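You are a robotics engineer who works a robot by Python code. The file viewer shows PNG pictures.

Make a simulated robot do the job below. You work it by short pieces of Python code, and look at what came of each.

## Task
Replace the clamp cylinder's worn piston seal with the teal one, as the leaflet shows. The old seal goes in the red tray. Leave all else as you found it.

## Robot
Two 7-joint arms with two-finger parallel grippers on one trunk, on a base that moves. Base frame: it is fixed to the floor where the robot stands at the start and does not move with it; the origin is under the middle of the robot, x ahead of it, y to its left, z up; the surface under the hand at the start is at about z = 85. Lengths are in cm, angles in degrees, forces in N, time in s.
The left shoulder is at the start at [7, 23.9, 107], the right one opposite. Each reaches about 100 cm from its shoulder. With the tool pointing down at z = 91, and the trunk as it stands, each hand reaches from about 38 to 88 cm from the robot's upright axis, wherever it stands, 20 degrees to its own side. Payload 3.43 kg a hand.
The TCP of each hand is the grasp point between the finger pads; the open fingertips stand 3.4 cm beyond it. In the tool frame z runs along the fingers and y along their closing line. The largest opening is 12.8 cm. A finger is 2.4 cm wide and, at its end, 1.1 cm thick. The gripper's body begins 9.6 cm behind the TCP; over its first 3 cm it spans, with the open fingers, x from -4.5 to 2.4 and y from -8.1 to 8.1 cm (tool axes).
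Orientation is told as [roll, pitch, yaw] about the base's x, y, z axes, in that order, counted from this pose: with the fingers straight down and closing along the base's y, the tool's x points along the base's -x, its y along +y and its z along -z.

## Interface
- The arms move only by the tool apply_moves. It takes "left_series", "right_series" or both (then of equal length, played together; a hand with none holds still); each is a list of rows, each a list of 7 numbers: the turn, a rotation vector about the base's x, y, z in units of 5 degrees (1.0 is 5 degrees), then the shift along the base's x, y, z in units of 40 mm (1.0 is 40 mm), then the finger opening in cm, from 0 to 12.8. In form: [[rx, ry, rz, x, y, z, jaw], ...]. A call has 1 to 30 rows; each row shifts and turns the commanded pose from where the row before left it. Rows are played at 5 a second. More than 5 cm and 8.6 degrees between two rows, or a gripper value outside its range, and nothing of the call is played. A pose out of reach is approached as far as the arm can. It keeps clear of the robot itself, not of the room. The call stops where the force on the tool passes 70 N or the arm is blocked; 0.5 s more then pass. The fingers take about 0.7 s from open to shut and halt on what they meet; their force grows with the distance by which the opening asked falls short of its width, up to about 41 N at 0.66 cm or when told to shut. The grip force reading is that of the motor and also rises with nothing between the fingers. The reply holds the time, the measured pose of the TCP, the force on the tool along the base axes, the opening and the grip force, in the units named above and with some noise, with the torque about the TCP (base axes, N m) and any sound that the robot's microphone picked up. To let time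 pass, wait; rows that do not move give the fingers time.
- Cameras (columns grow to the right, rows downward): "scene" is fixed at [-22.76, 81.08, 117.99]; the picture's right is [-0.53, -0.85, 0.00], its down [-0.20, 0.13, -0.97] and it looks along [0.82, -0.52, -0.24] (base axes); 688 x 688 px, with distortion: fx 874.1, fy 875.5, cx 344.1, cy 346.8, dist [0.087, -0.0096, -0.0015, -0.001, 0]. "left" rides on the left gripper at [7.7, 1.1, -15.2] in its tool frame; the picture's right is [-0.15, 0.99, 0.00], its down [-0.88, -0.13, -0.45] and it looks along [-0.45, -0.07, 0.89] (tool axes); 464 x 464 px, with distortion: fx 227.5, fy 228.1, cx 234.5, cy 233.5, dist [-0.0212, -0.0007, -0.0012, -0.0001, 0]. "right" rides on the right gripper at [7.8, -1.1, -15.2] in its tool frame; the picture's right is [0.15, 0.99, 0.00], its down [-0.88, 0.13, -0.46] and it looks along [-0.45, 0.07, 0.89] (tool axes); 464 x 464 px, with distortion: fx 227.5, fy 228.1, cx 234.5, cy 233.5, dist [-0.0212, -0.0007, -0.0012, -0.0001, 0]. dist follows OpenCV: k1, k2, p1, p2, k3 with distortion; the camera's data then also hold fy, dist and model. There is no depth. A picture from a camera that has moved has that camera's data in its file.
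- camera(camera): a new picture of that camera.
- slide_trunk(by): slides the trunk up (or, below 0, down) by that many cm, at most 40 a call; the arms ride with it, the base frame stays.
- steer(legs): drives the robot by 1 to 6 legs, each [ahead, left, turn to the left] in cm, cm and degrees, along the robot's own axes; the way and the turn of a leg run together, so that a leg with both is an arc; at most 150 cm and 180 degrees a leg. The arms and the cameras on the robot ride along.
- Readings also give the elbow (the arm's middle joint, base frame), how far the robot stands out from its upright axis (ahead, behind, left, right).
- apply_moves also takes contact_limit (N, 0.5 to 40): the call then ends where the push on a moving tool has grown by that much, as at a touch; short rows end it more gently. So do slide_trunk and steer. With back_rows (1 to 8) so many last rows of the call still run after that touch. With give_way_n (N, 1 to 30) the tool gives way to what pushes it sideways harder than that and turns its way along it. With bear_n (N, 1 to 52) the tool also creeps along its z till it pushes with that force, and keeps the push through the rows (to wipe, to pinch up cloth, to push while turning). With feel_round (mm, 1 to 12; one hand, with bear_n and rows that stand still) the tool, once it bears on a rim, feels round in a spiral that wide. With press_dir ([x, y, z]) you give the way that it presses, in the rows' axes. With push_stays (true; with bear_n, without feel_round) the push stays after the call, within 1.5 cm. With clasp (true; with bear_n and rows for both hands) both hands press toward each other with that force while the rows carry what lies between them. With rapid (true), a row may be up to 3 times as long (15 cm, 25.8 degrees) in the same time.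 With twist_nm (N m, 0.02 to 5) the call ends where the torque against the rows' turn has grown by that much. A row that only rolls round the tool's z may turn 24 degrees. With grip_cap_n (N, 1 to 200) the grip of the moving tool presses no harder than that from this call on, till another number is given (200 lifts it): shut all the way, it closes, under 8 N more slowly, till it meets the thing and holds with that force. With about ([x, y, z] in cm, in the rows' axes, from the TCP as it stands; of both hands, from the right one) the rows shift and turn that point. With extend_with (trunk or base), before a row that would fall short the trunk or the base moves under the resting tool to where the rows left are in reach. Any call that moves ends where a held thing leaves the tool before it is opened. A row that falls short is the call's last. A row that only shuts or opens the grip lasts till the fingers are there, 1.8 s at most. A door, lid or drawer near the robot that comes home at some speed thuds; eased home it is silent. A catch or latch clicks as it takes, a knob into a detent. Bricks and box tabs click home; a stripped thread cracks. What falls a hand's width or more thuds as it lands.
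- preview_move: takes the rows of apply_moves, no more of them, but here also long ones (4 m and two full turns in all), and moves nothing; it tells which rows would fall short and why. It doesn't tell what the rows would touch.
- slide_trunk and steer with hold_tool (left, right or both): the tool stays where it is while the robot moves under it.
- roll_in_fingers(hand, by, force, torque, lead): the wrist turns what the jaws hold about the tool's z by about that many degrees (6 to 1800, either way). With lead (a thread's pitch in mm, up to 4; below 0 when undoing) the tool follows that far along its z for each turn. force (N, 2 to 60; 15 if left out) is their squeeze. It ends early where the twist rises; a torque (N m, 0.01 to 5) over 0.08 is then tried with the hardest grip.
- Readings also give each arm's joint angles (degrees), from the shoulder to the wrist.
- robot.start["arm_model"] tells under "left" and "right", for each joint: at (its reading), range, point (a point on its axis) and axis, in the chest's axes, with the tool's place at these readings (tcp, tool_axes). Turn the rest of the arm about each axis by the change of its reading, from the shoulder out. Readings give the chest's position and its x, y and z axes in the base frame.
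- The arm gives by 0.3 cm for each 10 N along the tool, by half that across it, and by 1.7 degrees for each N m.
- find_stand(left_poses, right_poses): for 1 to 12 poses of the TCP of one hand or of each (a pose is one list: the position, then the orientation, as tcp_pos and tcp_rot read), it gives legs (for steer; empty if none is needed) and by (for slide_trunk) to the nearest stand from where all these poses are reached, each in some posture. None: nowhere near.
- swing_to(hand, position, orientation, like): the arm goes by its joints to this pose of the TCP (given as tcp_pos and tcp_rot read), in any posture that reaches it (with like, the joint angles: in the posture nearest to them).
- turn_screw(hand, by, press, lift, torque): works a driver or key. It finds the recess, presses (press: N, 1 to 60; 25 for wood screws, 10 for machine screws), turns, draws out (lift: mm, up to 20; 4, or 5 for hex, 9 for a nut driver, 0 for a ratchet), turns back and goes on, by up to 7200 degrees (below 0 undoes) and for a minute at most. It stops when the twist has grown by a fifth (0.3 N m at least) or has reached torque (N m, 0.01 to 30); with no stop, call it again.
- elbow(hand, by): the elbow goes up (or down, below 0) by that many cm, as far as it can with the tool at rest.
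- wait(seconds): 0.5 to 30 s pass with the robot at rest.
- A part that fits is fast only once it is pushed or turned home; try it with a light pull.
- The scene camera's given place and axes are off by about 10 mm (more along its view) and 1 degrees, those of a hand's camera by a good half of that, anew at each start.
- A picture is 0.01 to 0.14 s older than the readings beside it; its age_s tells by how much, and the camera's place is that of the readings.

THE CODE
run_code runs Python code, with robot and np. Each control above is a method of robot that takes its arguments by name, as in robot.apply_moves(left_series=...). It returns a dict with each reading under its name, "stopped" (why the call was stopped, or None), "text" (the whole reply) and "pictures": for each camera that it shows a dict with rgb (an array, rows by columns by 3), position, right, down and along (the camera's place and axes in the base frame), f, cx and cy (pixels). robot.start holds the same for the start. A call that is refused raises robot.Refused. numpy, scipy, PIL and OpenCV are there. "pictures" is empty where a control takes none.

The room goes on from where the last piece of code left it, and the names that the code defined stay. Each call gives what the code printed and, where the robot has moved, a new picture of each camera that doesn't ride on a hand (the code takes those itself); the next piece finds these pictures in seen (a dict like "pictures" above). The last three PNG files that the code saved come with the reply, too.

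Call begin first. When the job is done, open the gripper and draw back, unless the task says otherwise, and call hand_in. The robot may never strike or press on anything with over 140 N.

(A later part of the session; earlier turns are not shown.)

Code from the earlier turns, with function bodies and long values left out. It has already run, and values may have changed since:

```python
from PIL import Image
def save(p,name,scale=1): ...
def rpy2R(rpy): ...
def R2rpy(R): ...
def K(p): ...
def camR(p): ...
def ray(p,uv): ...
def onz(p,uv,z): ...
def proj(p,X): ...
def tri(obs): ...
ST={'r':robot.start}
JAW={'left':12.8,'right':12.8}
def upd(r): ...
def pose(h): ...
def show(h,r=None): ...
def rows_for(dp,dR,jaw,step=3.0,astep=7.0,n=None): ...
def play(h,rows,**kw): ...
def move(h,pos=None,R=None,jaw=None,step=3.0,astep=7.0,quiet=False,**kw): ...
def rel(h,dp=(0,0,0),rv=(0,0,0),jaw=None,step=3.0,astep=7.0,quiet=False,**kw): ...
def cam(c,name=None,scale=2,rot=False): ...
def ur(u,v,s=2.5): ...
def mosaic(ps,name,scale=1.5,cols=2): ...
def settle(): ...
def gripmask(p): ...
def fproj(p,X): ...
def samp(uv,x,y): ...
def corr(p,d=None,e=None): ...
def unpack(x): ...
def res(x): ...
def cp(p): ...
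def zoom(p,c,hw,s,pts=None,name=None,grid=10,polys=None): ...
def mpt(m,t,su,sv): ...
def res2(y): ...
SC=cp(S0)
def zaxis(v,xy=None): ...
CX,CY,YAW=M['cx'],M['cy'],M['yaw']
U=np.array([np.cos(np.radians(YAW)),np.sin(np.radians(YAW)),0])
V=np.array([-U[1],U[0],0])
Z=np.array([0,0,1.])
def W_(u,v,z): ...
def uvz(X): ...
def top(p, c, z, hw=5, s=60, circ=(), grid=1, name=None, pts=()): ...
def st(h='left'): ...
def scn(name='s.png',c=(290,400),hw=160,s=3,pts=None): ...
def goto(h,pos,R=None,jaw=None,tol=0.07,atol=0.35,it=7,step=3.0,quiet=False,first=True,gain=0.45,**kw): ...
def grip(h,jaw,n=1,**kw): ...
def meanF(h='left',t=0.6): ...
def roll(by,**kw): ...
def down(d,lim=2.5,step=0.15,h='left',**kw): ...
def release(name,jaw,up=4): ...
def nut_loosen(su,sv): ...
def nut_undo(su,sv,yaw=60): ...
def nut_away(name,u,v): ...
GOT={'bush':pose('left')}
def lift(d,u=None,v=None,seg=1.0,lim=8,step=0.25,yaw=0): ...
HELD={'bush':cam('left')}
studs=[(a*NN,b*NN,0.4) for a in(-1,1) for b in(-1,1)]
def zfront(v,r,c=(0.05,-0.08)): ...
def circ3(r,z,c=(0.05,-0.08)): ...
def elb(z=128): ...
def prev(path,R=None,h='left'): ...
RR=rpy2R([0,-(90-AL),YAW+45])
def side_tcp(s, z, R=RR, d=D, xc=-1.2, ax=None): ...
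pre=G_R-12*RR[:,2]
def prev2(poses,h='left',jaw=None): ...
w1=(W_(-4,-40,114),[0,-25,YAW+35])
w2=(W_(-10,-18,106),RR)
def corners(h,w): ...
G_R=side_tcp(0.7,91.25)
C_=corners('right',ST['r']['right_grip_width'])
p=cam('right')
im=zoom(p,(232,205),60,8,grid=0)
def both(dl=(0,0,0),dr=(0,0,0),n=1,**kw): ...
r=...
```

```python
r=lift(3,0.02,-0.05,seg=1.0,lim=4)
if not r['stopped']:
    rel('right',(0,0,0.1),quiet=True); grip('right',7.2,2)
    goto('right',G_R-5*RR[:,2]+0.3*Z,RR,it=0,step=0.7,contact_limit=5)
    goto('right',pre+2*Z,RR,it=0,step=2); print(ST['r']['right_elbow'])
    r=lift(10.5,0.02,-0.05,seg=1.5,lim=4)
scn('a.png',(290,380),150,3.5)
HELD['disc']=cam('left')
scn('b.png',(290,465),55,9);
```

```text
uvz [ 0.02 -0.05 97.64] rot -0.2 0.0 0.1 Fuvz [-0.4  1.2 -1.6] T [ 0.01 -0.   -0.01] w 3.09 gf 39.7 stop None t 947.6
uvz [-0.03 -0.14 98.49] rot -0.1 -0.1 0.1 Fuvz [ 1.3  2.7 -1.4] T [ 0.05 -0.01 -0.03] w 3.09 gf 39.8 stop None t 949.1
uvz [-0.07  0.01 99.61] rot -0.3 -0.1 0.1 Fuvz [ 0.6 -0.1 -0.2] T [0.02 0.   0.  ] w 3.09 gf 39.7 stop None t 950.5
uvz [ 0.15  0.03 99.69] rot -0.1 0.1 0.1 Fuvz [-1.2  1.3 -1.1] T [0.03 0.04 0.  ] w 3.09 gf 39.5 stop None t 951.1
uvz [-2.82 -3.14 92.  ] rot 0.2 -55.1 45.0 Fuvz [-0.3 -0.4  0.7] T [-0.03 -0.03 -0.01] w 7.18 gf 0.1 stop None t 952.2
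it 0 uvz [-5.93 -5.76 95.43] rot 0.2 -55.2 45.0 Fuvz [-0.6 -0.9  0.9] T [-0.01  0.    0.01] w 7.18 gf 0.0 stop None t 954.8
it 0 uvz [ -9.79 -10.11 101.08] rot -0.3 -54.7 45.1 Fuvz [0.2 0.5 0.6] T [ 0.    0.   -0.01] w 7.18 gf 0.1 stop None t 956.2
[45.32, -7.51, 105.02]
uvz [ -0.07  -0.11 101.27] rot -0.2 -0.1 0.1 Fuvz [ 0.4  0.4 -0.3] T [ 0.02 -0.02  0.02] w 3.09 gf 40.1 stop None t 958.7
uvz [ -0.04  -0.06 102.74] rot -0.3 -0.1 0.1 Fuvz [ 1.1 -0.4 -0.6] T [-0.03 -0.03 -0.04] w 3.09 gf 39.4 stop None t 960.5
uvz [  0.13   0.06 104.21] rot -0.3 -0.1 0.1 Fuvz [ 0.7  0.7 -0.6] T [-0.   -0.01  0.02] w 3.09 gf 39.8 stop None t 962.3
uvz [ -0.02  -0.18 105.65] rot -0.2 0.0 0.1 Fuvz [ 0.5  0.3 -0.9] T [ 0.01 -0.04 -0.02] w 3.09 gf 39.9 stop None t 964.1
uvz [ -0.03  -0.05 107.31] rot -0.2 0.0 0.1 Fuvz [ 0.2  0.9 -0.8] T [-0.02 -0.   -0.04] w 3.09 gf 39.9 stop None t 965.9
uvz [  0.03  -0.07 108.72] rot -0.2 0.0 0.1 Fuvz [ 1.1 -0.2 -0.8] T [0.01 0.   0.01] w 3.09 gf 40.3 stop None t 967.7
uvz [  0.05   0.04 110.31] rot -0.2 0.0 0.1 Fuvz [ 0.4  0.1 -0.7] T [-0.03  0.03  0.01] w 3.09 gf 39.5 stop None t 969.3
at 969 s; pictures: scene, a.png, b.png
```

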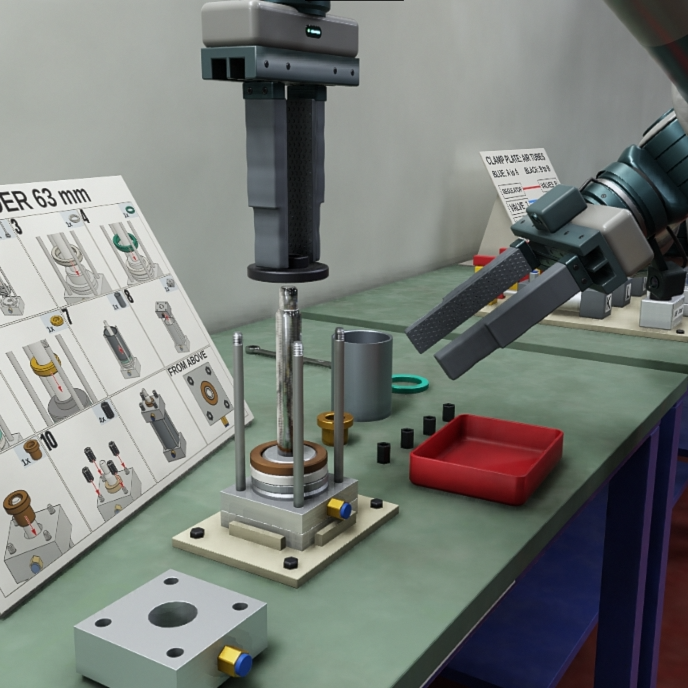

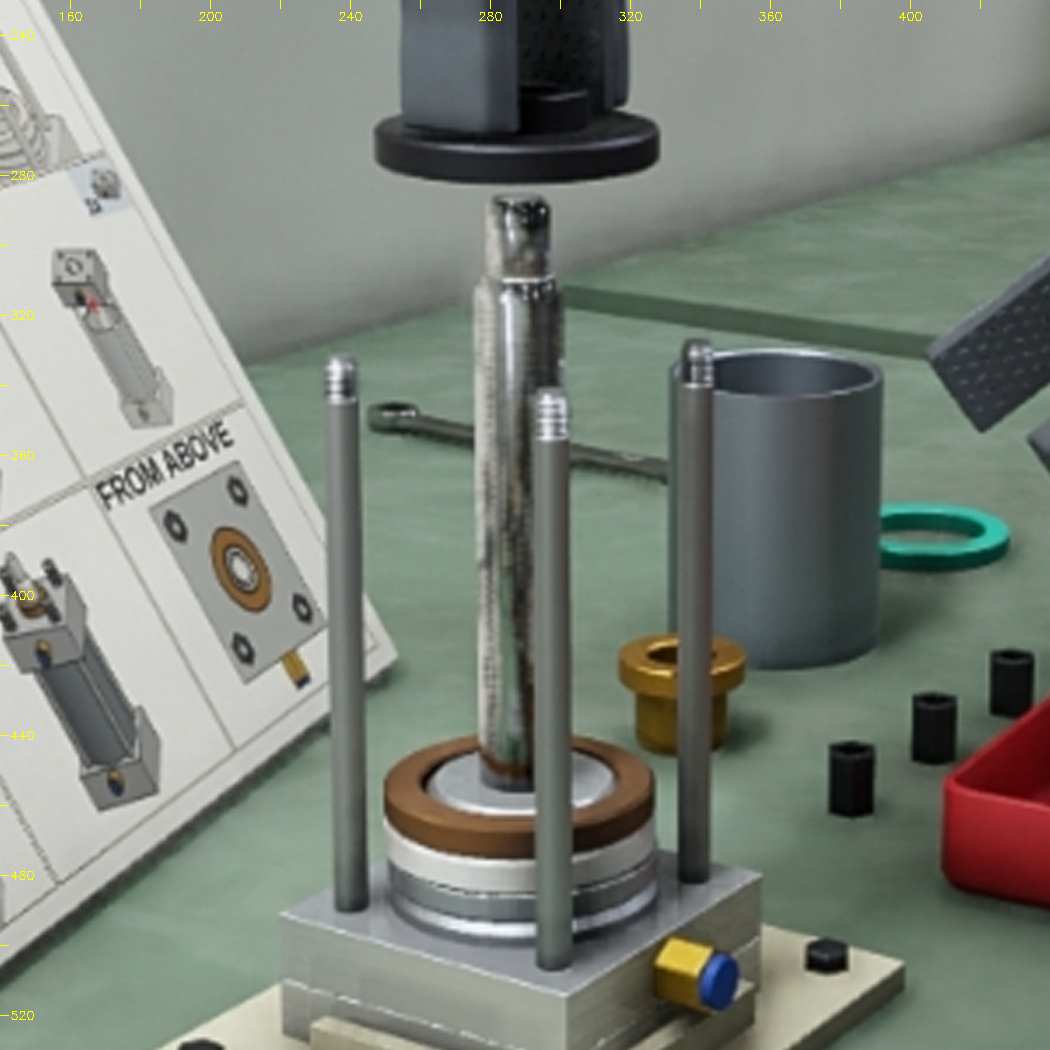

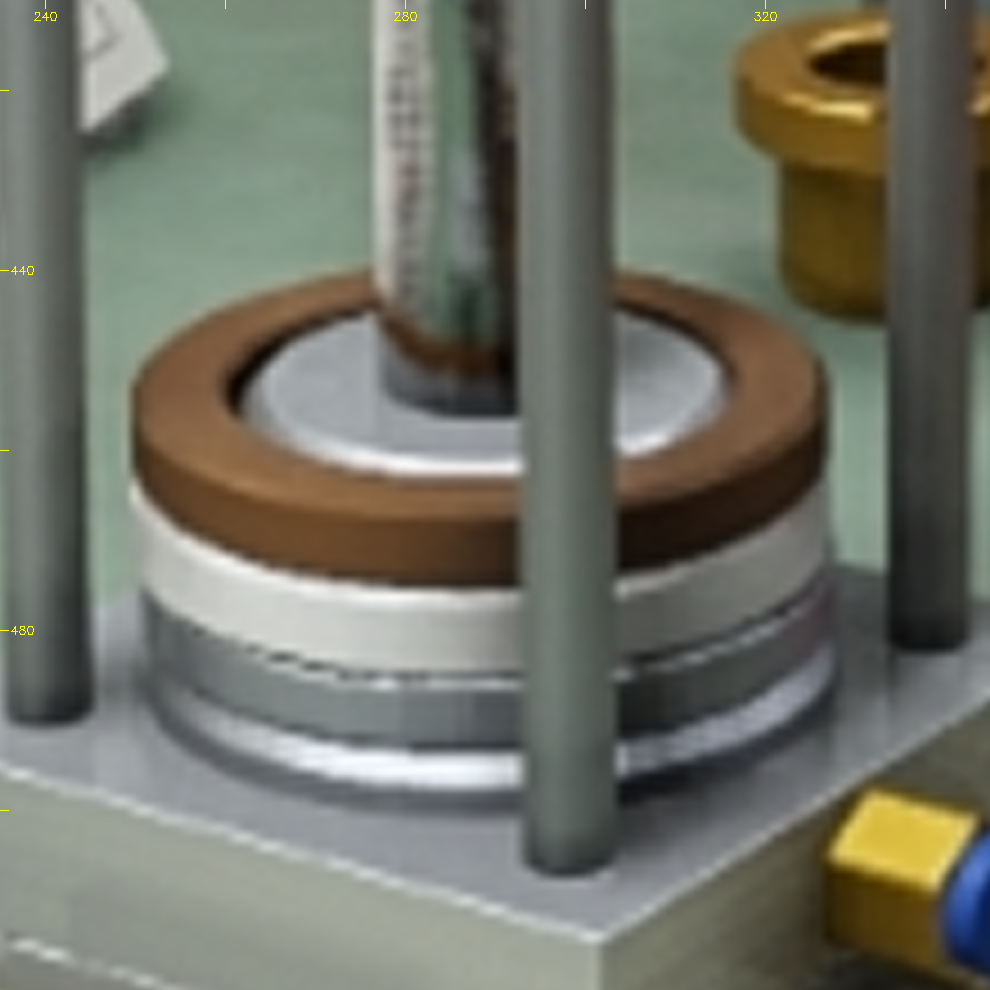

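```python
rel('left',(0,0,1.5),quiet=True)
for X,R in [w2,w1,(np.array([45,-30,124.]),[0,0,0])]:
    r=move('right',X,R,step=2.5,astep=5); print(r['right_elbow'],r['right_joint angles'])
    if r['stopped']: break
if prev([W_(-7,31,112),W_(-7,31,89.3)]):
    goto('left',W_(-7,31,112),0,it=0)
    goto('left',W_(-7,31,90.5),0);print(ST['r']['left_elbow'],ST['r']['left_joint angles'])
    r=down(1.8,lim=2.5)
    if r['stopped']: release('disc',4.6,up=6)
    p=cam('left',name='a.png',rot=True)
```

```text
right pos [32.94, 27.45, 106.09] rot [-0.5, -55.0, 70.1] F [0.4, -0.4, 0.4] T [0.0, 0.0, 0.03] w 7.18 gf 0.1 stop None t 971.4
[48.11, -13.75, 108.06] [78.8, -9.6, -74.7, 131.6, -137.9, 86.6, -117.8]
right pos [47.86, 10.01, 113.92] rot [0.6, -25.1, 59.5] F [-0.4, -0.2, -0.8] T [-0.01, 0.04, -0.04] w 7.18 gf 0.0 stop None t 974.0
[49.6, -28.35, 120.2] [94.7, 9.8, -60.9, 113.7, -91.2, 97.3, -135.9]
right pos [44.97, -30.26, 123.99] rot [-0.1, 0.2, -0.1] F [0.2, 0.3, 0.1] T [-0.03, 0.0, -0.01] w 7.18 gf 0.0 stop None t 978.2
[27.18, -56.49, 135.14] [134.8, 53.3, -95.6, 109.6, -53.8, 109.0, -118.8]
every row is in reach
it 0 uvz [ -7.    30.83 111.87] rot 0.0 -0.1 -0.0 Fuvz [ 0.5  0.3 -0.3] T [-0.02 -0.01  0.02] w 3.09 gf 39.4 stop None t 980.9
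it 7 uvz [-7.02 30.96 90.37] rot 0.0 0.0 0.1 Fuvz [ 0.   0.  -1.1] T [-0.02 -0.    0.  ] w 3.09 gf 39.3 stop None t 987.1
[-14.11, 60.28, 124.25] [67.9, 126.8, -87.1, 110.0, 97.6, -71.5, 7.0]
left pos [15.48, 73.19, 89.39] rot [-0.1, 0.0, 24.7] F [0.2, 0.6, 0.9] T [-0.04, -0.03, 0.06] w 3.09 gf 39.1 stop stopped in row 10 (left hand): the force on the tool changed by as much as was asked; the commanded pose now lies on the row's line, as far along as the tool got t 989.7
disc [-6.92 31.04 89.39]
at 992 s; pictures: scene, a.png
```

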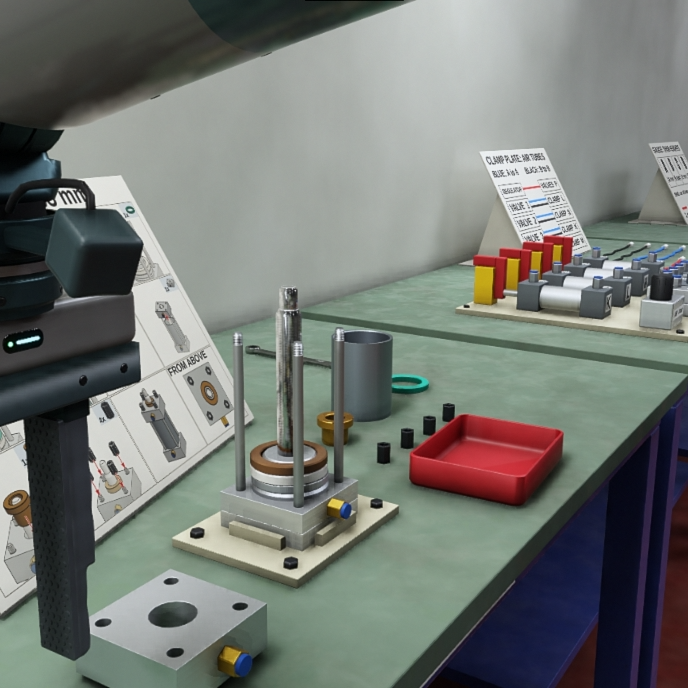

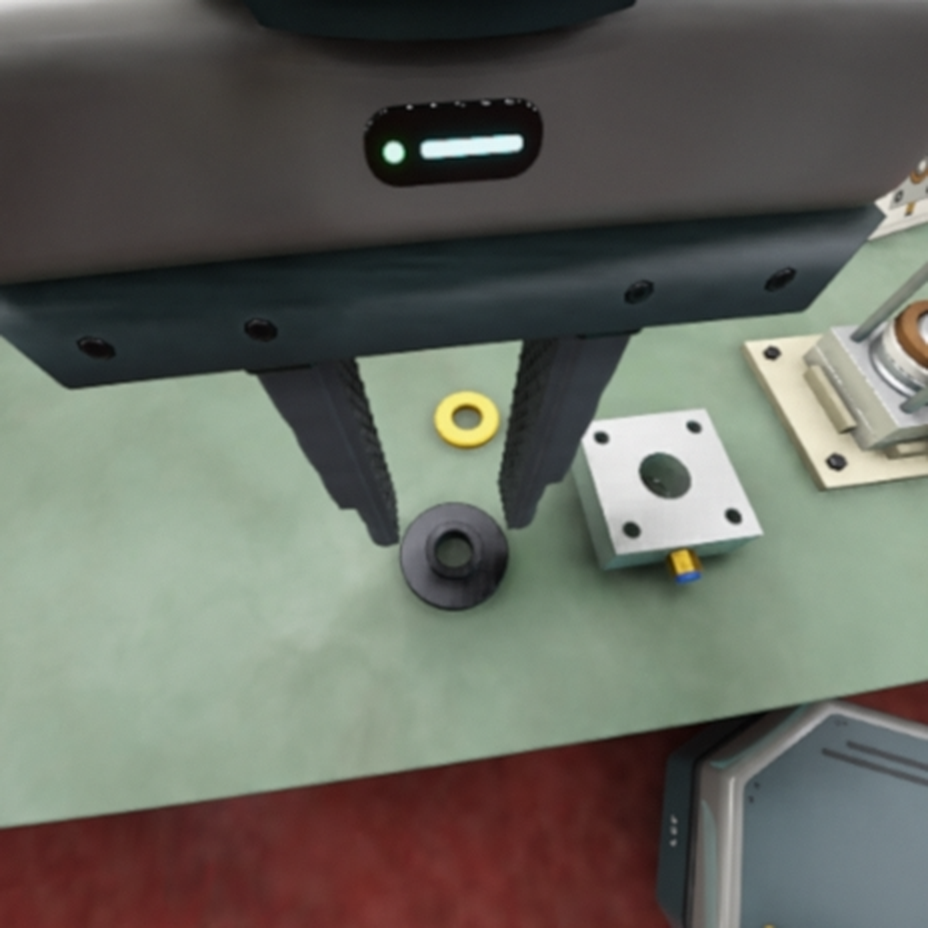

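```python
goto('left',W_(-7,31,111),0,it=0,quiet=True)
goto('left',W_(7.7,-1.1,111),0,jaw=12.8,it=0,quiet=True); settle()
PT4=cam('left')
mosaic([top(PT4,(0,0),91.73,5,70,[(0,0,3.05),(0,0,2.2)]),top(PT4,(0,0),101.8,5,70,studs)],'a.png',1)
DL=(U+V)/np.sqrt(2); TH=8
RL=rpy2R([0,TH,YAW+45])
AXS=W_(0.08,0.03,0)
def ltcp(s,z,ax=None): return side_tcp(s,z,RL,DL,1.2,AXS if ax is None else ax)
print(uvz(ltcp(0.78,91.15)))
goto('left',ltcp(0.78,107),RL,jaw=7.2,it=2)
goto('left',ltcp(0.78,102.5),RL)
print(ST['r']['left_elbow'],ST['r']['left_joint angles'])
goto('left',ltcp(0.78,96),RL,step=0.5,it=4,contact_limit=4)
if not ST['r']['stopped']: goto('left',ltcp(0.78,92.3),RL,step=0.5,it=4,contact_limit=4)
scn('b.png',(280,350),170,3)
p=cam('left');zoom(p,(238,200),70,6,name='c.png');
```

```text
[ 1.81  1.76 94.35]
it 2 uvz [  1.84   1.72 110.01] rot 0.3 8.0 45.3 Fuvz [ 0.8  1.6 -0.2] T [ 0.02 -0.01 -0.02] w 7.17 gf 0.1 stop None t 1001.4
it 7 uvz [  1.79   1.77 105.69] rot 0.0 7.8 45.3 Fuvz [-0.3  0.6 -0.2] T [-0.01 -0.03  0.  ] w 7.17 gf 0.0 stop None t 1006.3
[4.25, 63.39, 132.66] [19.3, 114.7, -16.2, 121.9, 120.2, -81.3, 91.4]
it 4 uvz [ 2.    1.63 99.25] rot 0.0 8.0 44.9 Fuvz [-0.3 -0.2 -0.7] T [ 0.04  0.01 -0.01] w 7.17 gf 0.0 stop None t 1011.8
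it 4 uvz [ 1.93  1.75 95.43] rot -0.1 7.9 45.2 Fuvz [-0.2  0.1 -0.2] T [-0.03  0.01  0.02] w 7.17 gf 0.0 stop None t 1016.5
at 1017 s; pictures: scene, a.png, b.png, c.png
```

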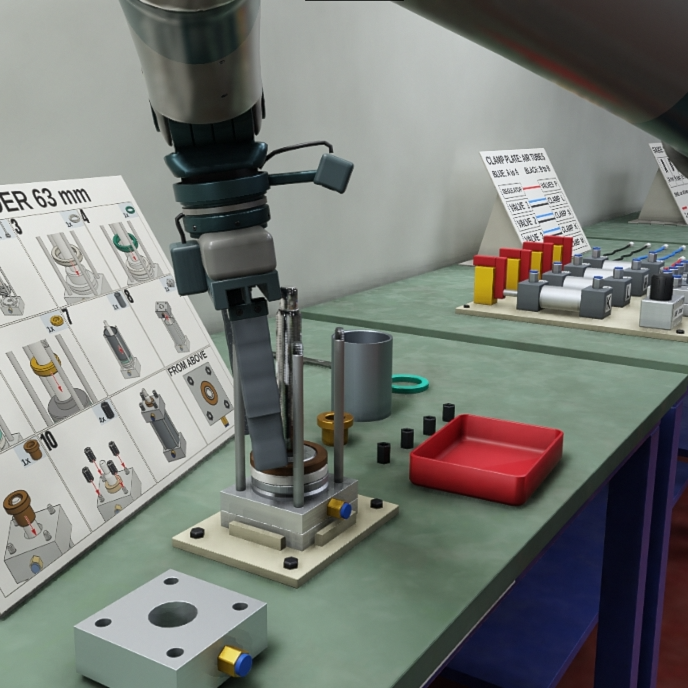

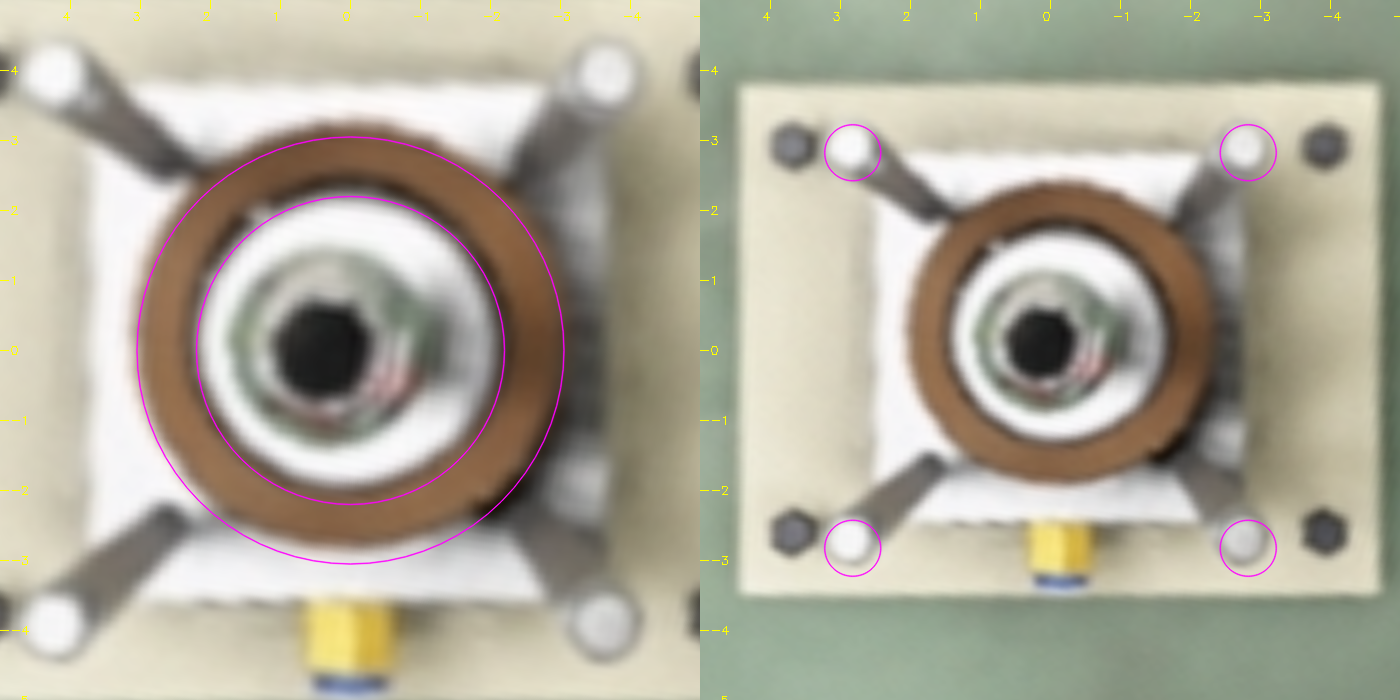

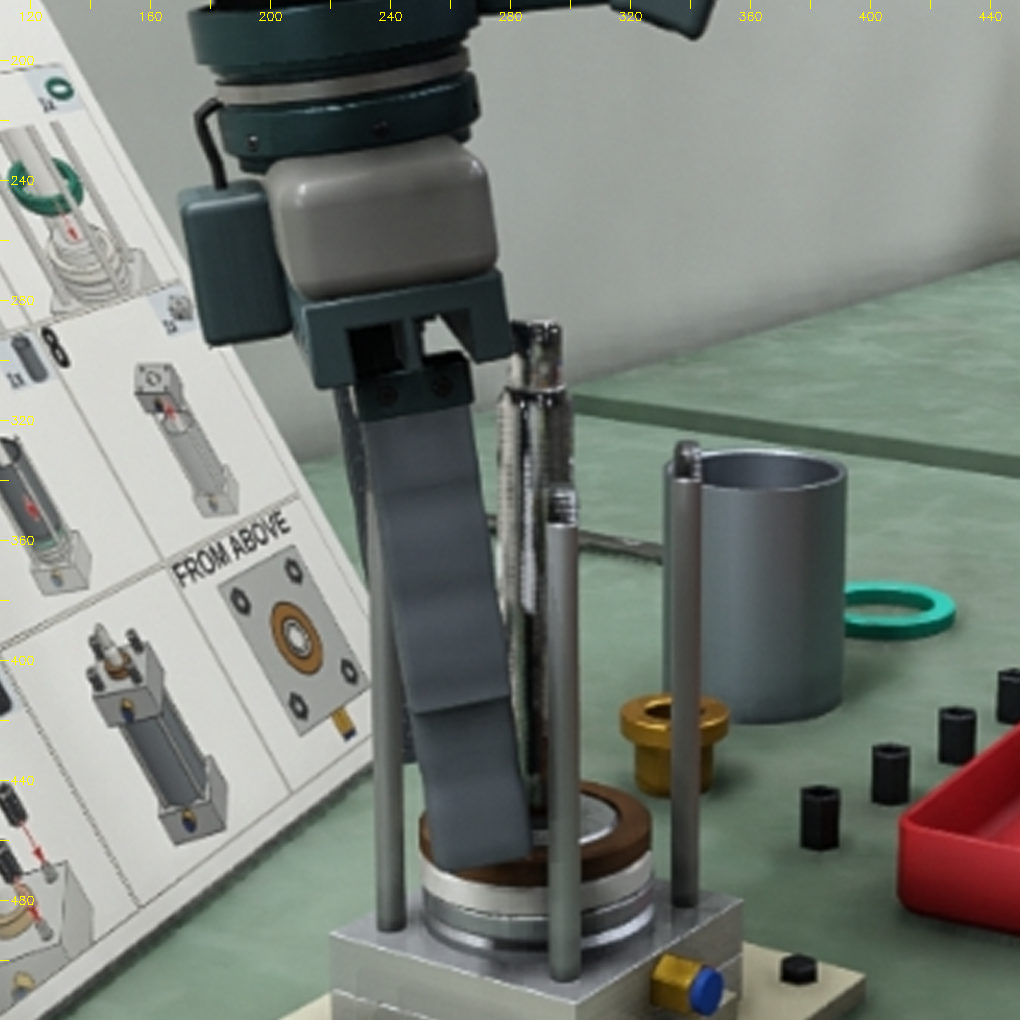

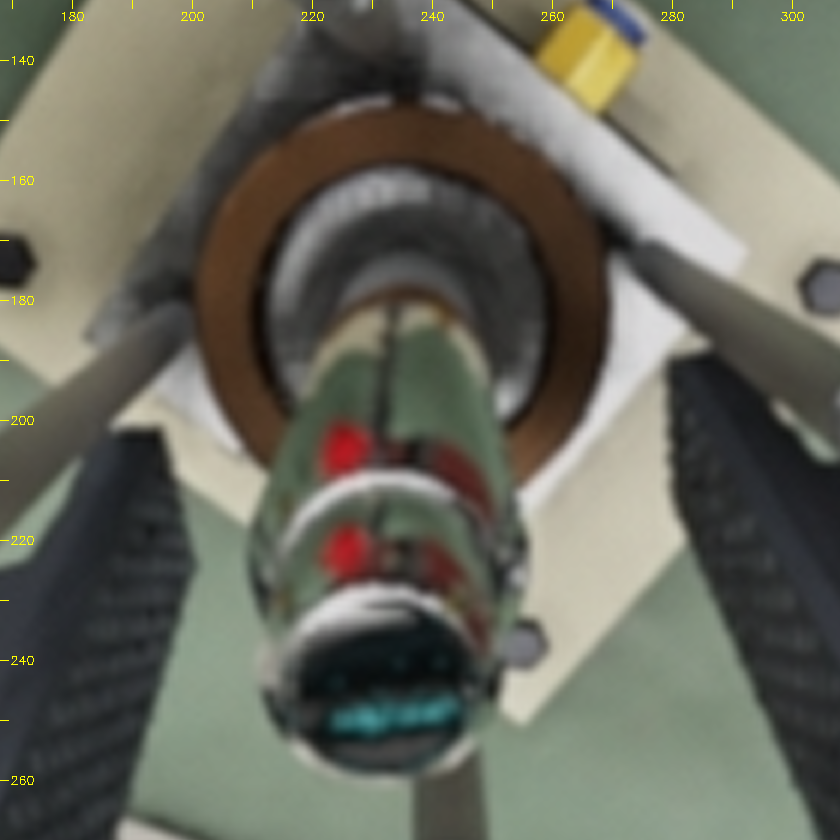

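```python
goto('left',ltcp(0.72,91.15),RL,step=0.3,contact_limit=4)
if not ST['r']['stopped']:
    grip('left',0,3,grip_cap_n=15); print(meanF())
    GOT['seal']=pose('left'); HELD['seal_on']=cam('left')
    print([uvz(c) for c in corners('left',ST['r']['left_grip_width'])])
    scn('a.png',(290,455),60,8)
    r=lift(1.6,seg=0.55,lim=3)
scn('b.png',(290,455),60,8);
```

```text
it 0 uvz [ 1.81  1.73 94.38] rot 0.1 7.8 44.8 Fuvz [-0.7 -0.  -0.6] T [-0.01  0.04 -0.03] w 7.17 gf 0.0 stop None t 1017.8
uvz [ 1.82  1.72 94.39] rot 0.1 8.1 45.0 Fuvz [-0.5 -0.8 -0.7] T [-0.03 -0.01  0.01] w 5.83 gf 11.9 stop None t 1019.6
[ 0.47 -1.25 -0.02]
[array([ 4.38,  0.17, 90.85]), array([ 0.26,  4.3 , 90.86]), array([ 2.7 , -1.51, 91.19]), array([-1.42,  2.62, 91.2 ])]
uvz [ 1.78  1.82 95.05] rot 0.2 8.1 45.0 Fuvz [ 0.   0.5 -0.1] T [-0.01  0.   -0.01] w 5.83 gf 11.6 stop None t 1021.4
uvz [ 1.7   1.71 95.57] rot 0.2 8.1 45.0 Fuvz [ 0.1  0.3 -0.7] T [ 0.01  0.   -0.01] w 5.83 gf 12.5 stop None t 1022.4
uvz [ 1.86  1.74 95.97] rot 0.2 8.1 45.0 Fuvz [-0.6 -0.7 -1.3] T [ 0.02 -0.01  0.  ] w 5.83 gf 12.2 stop None t 1023.2
at 1023 s; pictures: scene, a.png, b.png
```

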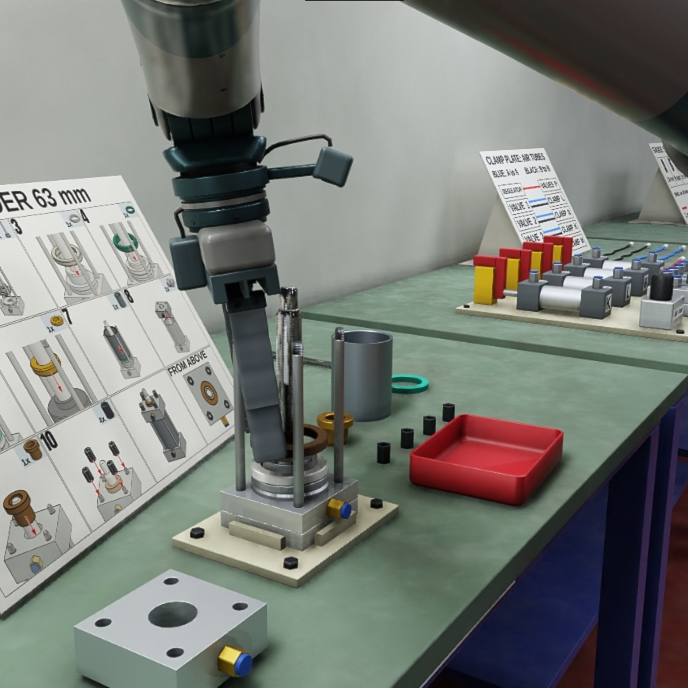

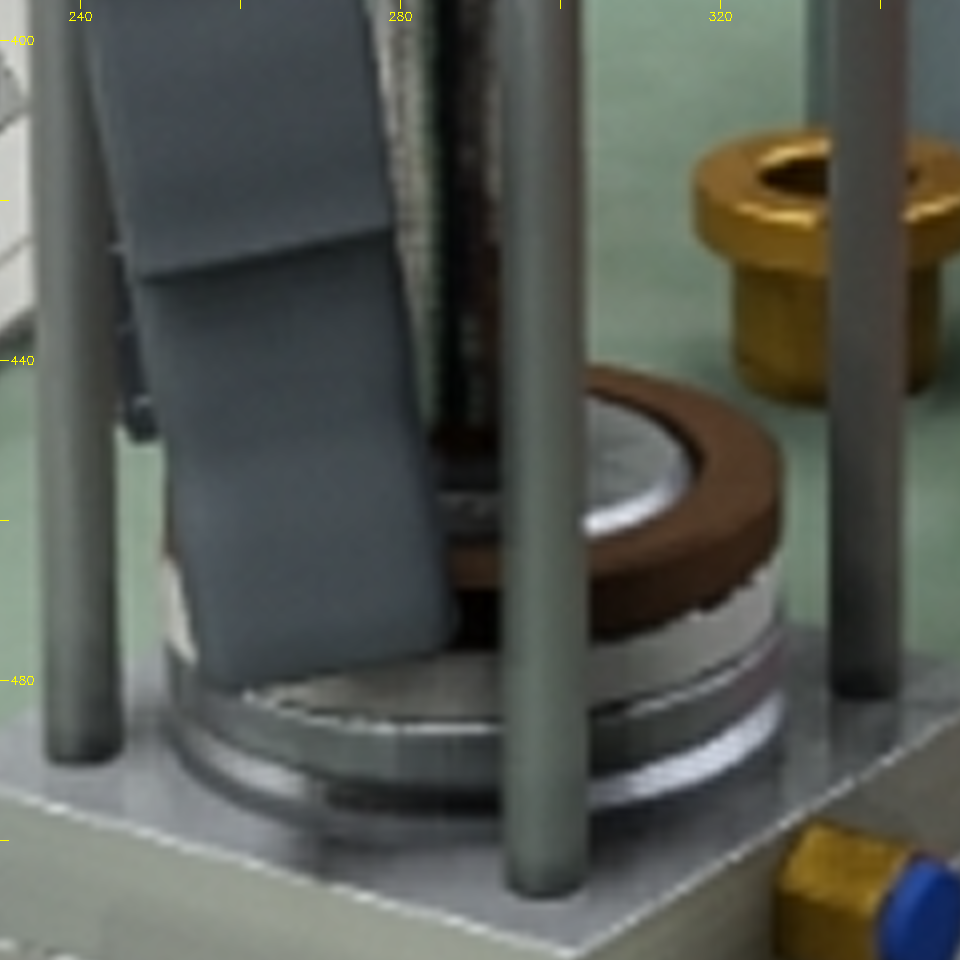

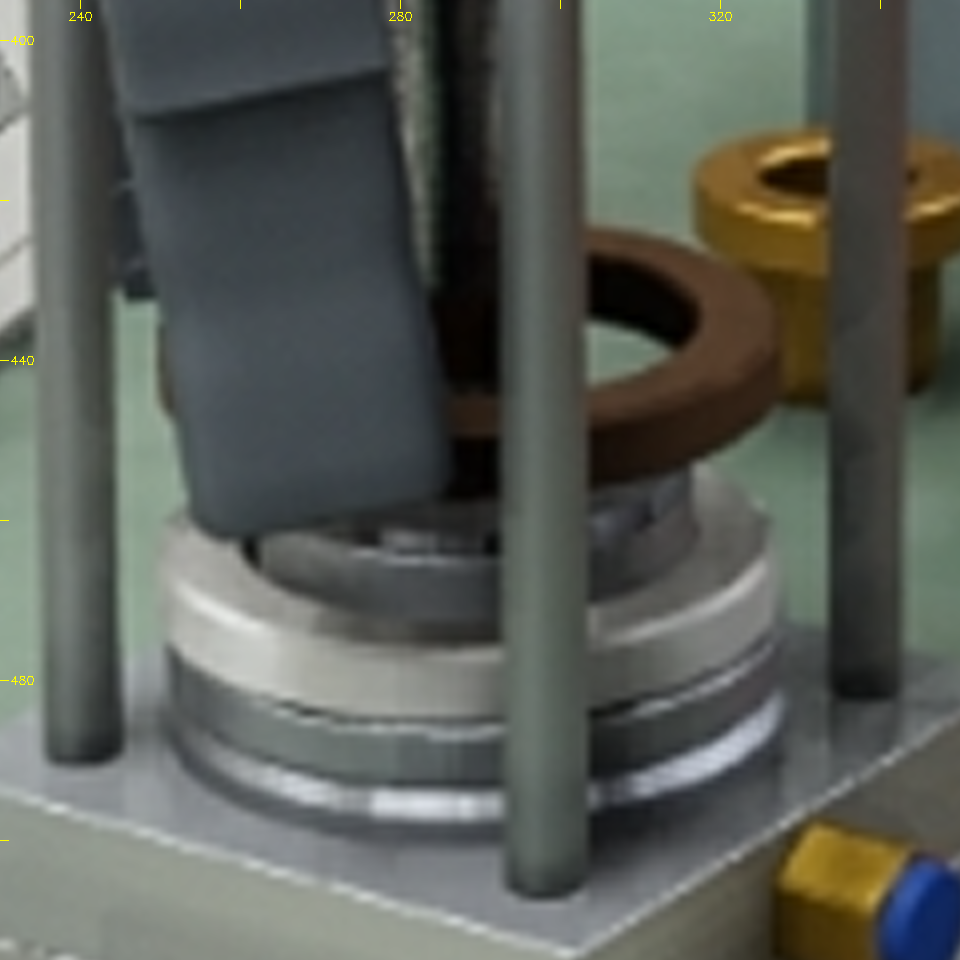

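```python
r=lift(14.5,1.8,1.74,seg=1.8,lim=3)
HELD['seal']=cam('left')
RL0=rpy2R([0,TH,YAW])
def ring_tcp(u,v,z,yaw,s=0.66):
    R=rpy2R([0,TH,YAW+yaw]); d=np.cos(np.radians(yaw))*U+np.sin(np.radians(yaw))*V
    return side_tcp(s,z,R,d,1.2,W_(u,v,0)),R
t1=ring_tcp(-9.3,-20.3,108,0); t2=ring_tcp(-9.3,-20.3,85.7,0)
print(ST['r']['left_joint angles'])
prev2([t1,t2])
scn('b.png',(290,380),150,3.5);
```

```text
uvz [ 1.78  1.7  97.68] rot 0.2 8.1 45.0 Fuvz [ 1.  -0.  -0.4] T [ 0.01 -0.04 -0.01] w 5.83 gf 12.6 stop None t 1025.4
uvz [ 1.83  1.65 99.43] rot 0.2 8.1 45.0 Fuvz [-0.3 -1.2  0. ] T [ 0.01 -0.04  0.01] w 5.83 gf 11.8 stop None t 1027.6
uvz [  1.68   1.64 101.22] rot 0.2 8.1 45.0 Fuvz [0.1 0.  0.4] T [ 0.03  0.05 -0.02] w 5.83 gf 12.2 stop None t 1029.6
uvz [  1.99   1.68 102.91] rot 0.2 8.1 45.0 Fuvz [-0.2  0.4 -0.4] T [-0.01 -0.03  0.03] w 5.83 gf 12.0 stop None t 1031.7
uvz [  1.76   1.79 104.66] rot 0.2 8.1 45.0 Fuvz [1.2 1.1 0.5] T [0.01 0.03 0.01] w 5.83 gf 12.4 stop None t 1033.9
uvz [  1.71   1.87 106.69] rot 0.2 8.1 45.0 Fuvz [-0.2  0.4 -0.7] T [ 0.03 -0.01  0.03] w 5.83 gf 12.1 stop None t 1035.9
uvz [  1.85   1.79 108.35] rot 0.2 8.1 45.0 Fuvz [ 0.4  0.  -0.4] T [ 0.01  0.02 -0.02] w 5.83 gf 12.2 stop None t 1038.0
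uvz [  1.93   1.9  109.99] rot 0.2 8.1 45.0 Fuvz [-0.8  0.7 -0.1] T [0.02 0.02 0.01] w 5.83 gf 12.0 stop None t 1040.0
uvz [  1.9    1.79 110.44] rot 0.2 8.1 45.0 Fuvz [ 0.1 -0.4  0.7] T [ 0.02 -0.02 -0.01] w 5.83 gf 12.4 stop None t 1040.8
[18.4, 117.4, -10.4, 118.3, 125.5, -86.3, 89.3]
every row is in reach
at 1041 s; pictures: scene, b.png
```

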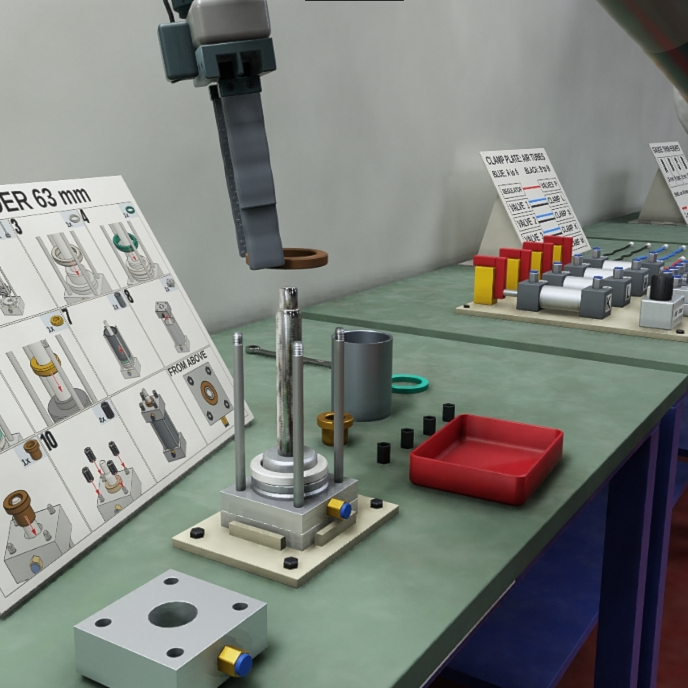

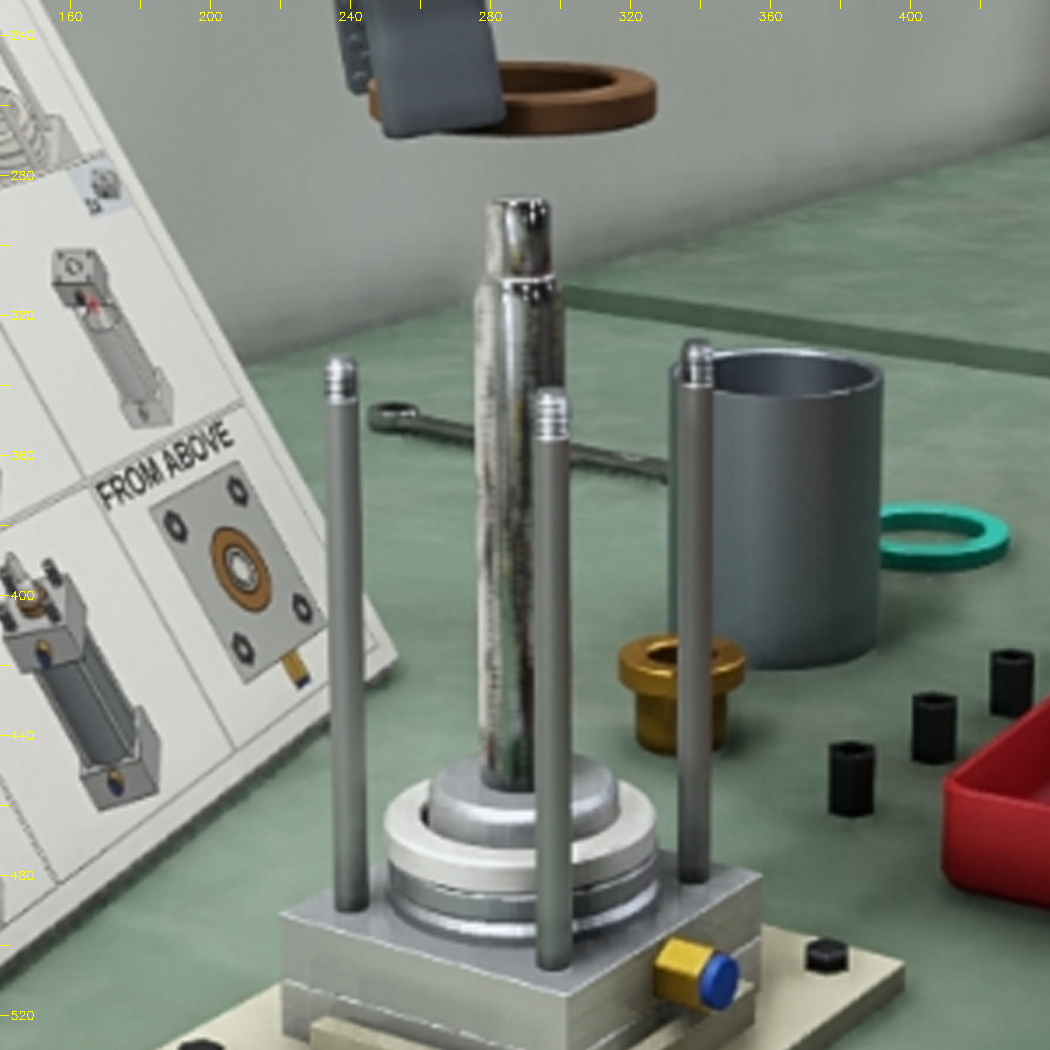

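```python
goto('left',*t1,it=0,step=2);print(ST['r']['left_elbow'],ST['r']['left_joint angles'])
goto('left',*ring_tcp(-9.3,-20.3,91,0),it=1,step=2);print(ST['r']['left_elbow'],ST['r']['left_joint angles'])
p=cam('left'); top(p,(-9,-20),88,10,40,[(-9.3,-20.3,3.05)],grid=2,name='a.png')
goto('left',*ring_tcp(-9.3,-20.3,86.8,0),it=2,step=1,contact_limit=3);print(ST['r']['left_elbow'],ST['r']['left_joint angles'])
if not ST['r']['stopped']: r=down(1.8,lim=2.5)
print([uvz(c) for c in corners('left',ST['r']['left_grip_width'])])
```

```text
it 0 uvz [ -7.03 -20.36 111.42] rot 0.0 7.8 0.1 Fuvz [-0.2 -0.  -0.5] T [0.02 0.01 0.  ] w 5.83 gf 12.6 stop None t 1043.7
[19.31, 53.35, 144.47] [-18.0, 134.5, 35.5, 132.3, 136.9, -71.3, 78.3]
it 1 uvz [ -6.93 -20.34  94.11] rot -0.3 8.1 0.1 Fuvz [-0.2 -0.7  0.9] T [-0.   -0.01 -0.02] w 5.83 gf 11.7 stop None t 1047.3
[29.01, 53.2, 137.7] [-39.8, 135.1, 28.5, 141.2, 107.6, -50.8, 93.4]
it 2 uvz [ -6.96 -20.24  90.03] rot 0.2 7.9 0.4 Fuvz [ 0.2  0.2 -0.9] T [-0.02 -0.01 -0.01] w 5.83 gf 12.3 stop None t 1050.9
[32.04, 53.37, 134.66] [-47.8, 134.8, 29.6, 141.2, 98.3, -49.7, 99.5]
left pos [36.8, 26.54, 89.09] rot [0.3, 8.0, 25.0] F [-0.3, -0.2, -0.8] T [0.02, -0.02, 0.02] w 5.83 gf 12.9 stop stopped in row 9 (left hand): the force on the tool changed by as much as was asked; the commanded pose now lies on the row's line, as far along as the tool got t 1053.1
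[array([ -6.26, -23.14,  85.54]), array([ -6.29, -17.31,  85.57]), array([ -8.64, -23.15,  85.88]), array([ -8.67, -17.32,  85.91])]
at 1053 s; pictures: scene, a.png
```

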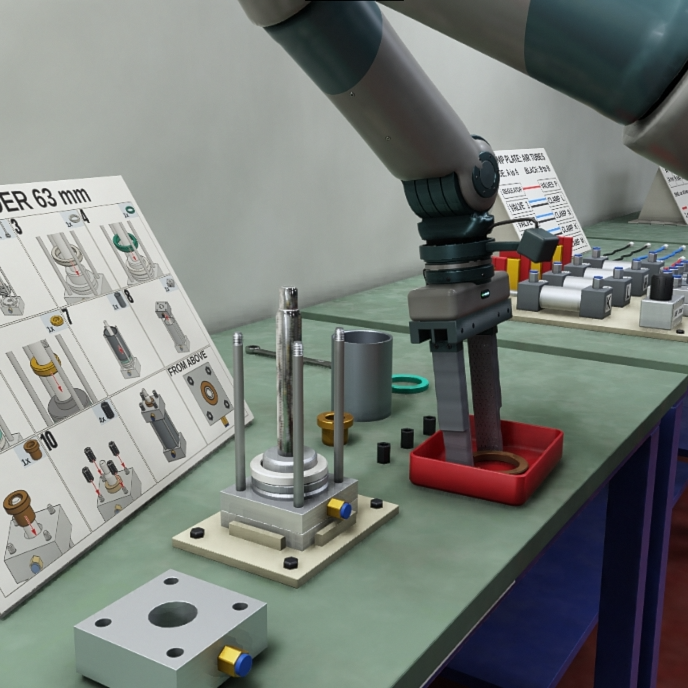

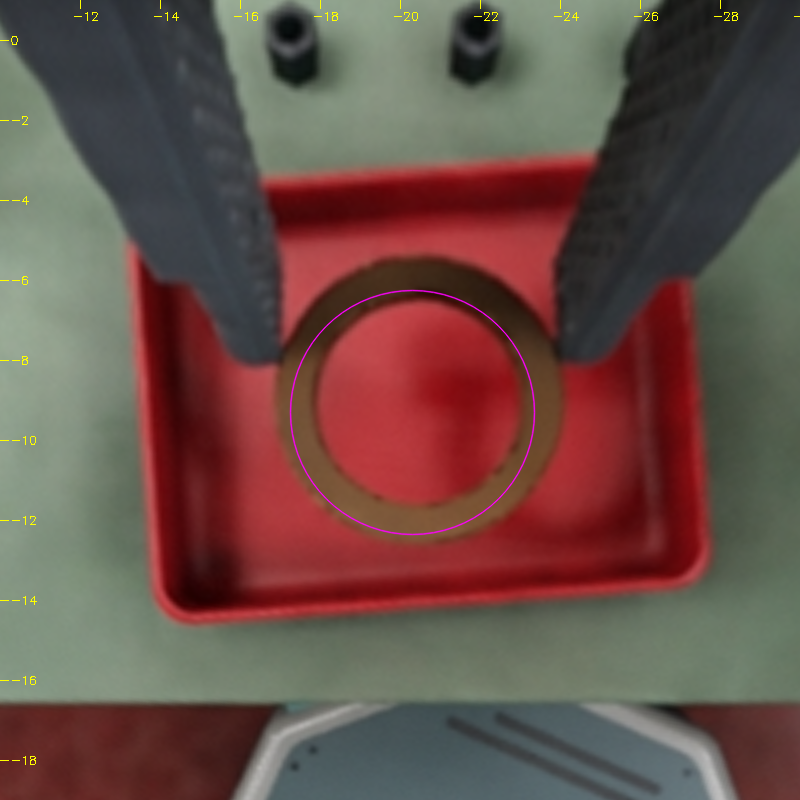

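```python
release('oldseal',7.2,up=7)
goto('left',*ring_tcp(-7,-20.3,100,0),it=0,step=2,quiet=True)
t1=ring_tcp(11.8,-41,100,0); t2=ring_tcp(11.8,-41,85.4,0)
if prev2([t1,t2]):
    goto('left',*t1,it=0,step=2); print(ST['r']['left_elbow'],ST['r']['left_joint angles'])
    goto('left',*ring_tcp(11.8,-41,90,0),it=2,step=2); settle(); print(ST['r']['left_elbow'],ST['r']['left_joint angles'])
    PTE=cam('left'); top(PTE,(11.8,-41),85.85,5,90,[(11.8,-41,3.05),(11.8,-41,2.2)],name='a.png')
```

```text
oldseal [ -6.99 -20.25  89.09]
left hand would fall short: row 3, 4, 5, 6 (row 3: joint 1, 2 at its end (1 is at the shoulder); short by 3.9 cm and 0.0 degrees; another posture of the arm reaches the last pose; with extend_with the robot looks for a place from which the rows are in reach)
at 1057 s; pictures: scene
```

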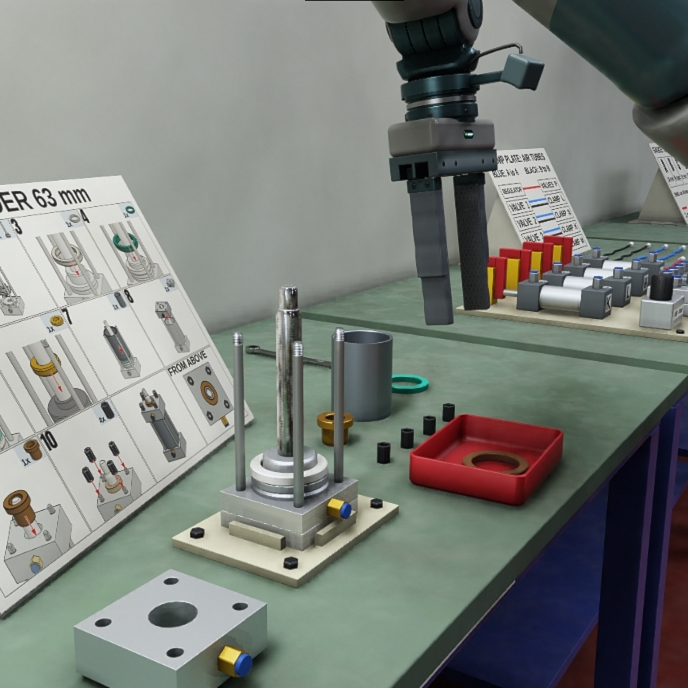

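```python
for yw in [30,45,60,90]:
    print(yw,end=' '); prev2([ring_tcp(11.8,-41,100,yw),ring_tcp(11.8,-41,85.4,yw)])
print(ST['r']['left_joint angles'],ST['r']['chest position'])
```

```text
30 left hand would fall short: row 3, 4, 5, 6 (row 3: joint 1, 2 at its end (1 is at the shoulder); short by 0.8 cm and 1.0 degrees; another posture of the arm reaches the last pose; with extend_with the robot looks for a place from which the rows are in reach)
45 left hand would fall short: row 5, 6 (row 5: joint 1, 2 at its end (1 is at the shoulder); short by 3.7 cm and 0.0 degrees; another posture of the arm reaches the last pose; with extend_with the robot looks for a place from which the rows are in reach)
60 left hand would fall short: row 6 (row 6: joint 1, 2 at its end (1 is at the shoulder); short by 4.7 cm and 0.0 degrees; another posture of the arm reaches the last pose; with extend_with the robot looks for a place from which the rows are in reach)
90 left hand would fall short: row 6 (row 6: joint 1, 2, 7 at its end (1 is at the shoulder); short by 2.2 cm and 0.0 degrees; another posture of the arm reaches the last pose; with extend_with the robot looks for a place from which the rows are in reach)
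[-30.4, 130.9, 36.2, 134.1, 123.9, -66.6, 83.2] [0.31, -0.02, 115.03]
at 1057 s; pictures: scene
```

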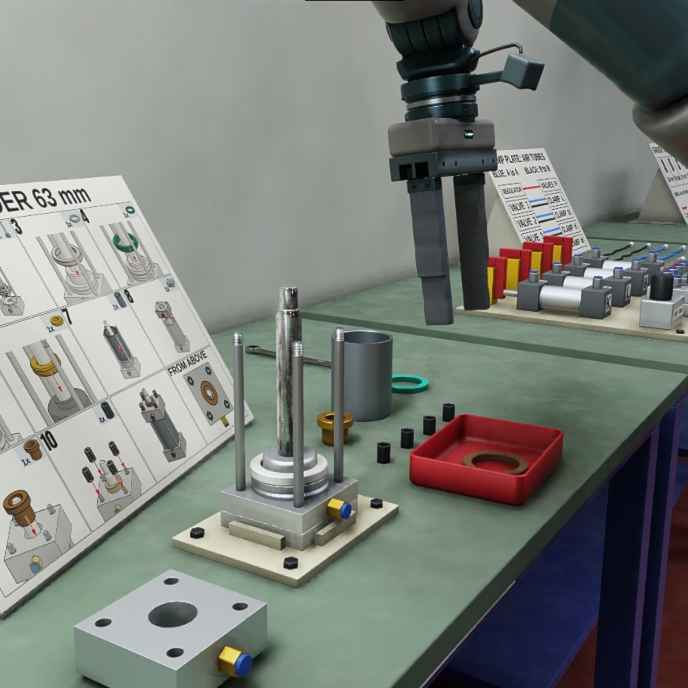

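```python
goto('left',*ring_tcp(0,-25,104,30),it=0,step=2)
r=upd(robot.slide_trunk(by=-9,hold_tool='left'));st();print(r['chest position'],r['left_joint angles'],r['left_elbow'],r['right_tcp_pos'])
for yw in [30,45,60]:
    print(yw,end=' '); prev2([ring_tcp(11.8,-41,100,yw),ring_tcp(11.8,-41,85.0,yw)])
```

```text
it 0 uvz [  2.02 -23.95 107.27] rot -0.1 8.2 30.0 Fuvz [ 0.7 -0.6  0.1] T [-0.01  0.   -0.02] w 7.22 gf 0.0 stop None t 1058.8
uvz [  2.02 -23.95 107.31] rot -0.3 8.2 29.9 Fuvz [-0.7  0.2 -0.3] T [0.01 0.03 0.01] w 7.22 gf 0.0 stop None t 1060.9
[0.35, 0.03, 106.35] [-25.3, 135.7, 41.5, 113.3, 138.0, -78.7, 99.3] [23.17, 52.29, 134.44] [44.98, -30.36, 115.09]
30 left hand would fall short: row 3, 4, 5, 6 (row 3: joint 1, 2 at its end (1 is at the shoulder); short by 1.2 cm and 0.0 degrees; another posture of the arm reaches the last pose; with extend_with the robot looks for a place from which the rows are in reach)
45 every row is in reach
60 every row is in reach
at 1061 s; pictures: scene
```

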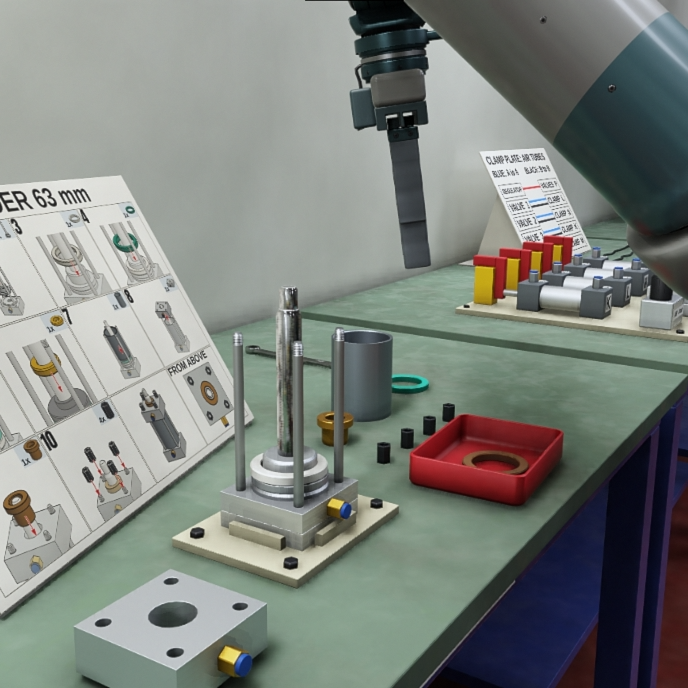

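```python
goto('left',*ring_tcp(11.8,-41,100,60),it=0,step=2); print(ST['r']['left_elbow'],ST['r']['left_joint angles'])
goto('left',*ring_tcp(11.8,-41,88.5,60),it=2,step=1.5,contact_limit=5); settle(); print(ST['r']['left_elbow'],ST['r']['left_joint angles'])
PTE=cam('left'); top(PTE,(11.8,-41),85.85,5,90,[(11.8,-41,3.05),(11.8,-41,2.2)],name='a.png');
```

```text
it 0 uvz [ 13.18 -38.83 103.2 ] rot 0.0 7.7 60.0 Fuvz [ 0.3 -0.  -1.1] T [0.03 0.01 0.  ] w 7.22 gf 0.0 stop None t 1063.5
[39.0, 45.25, 125.86] [-56.6, 146.4, 68.9, 89.1, 122.7, -83.9, 134.5]
it 2 uvz [ 12.78 -39.05  91.6 ] rot 0.0 8.0 59.8 Fuvz [-0.1  0.   0.3] T [ 0.02 -0.03  0.01] w 7.22 gf 0.0 stop None t 1070.0
[40.71, 46.38, 120.89] [-64.4, 144.7, 65.0, 96.4, 114.9, -72.6, 137.8]
at 1070 s; pictures: scene, a.png
```

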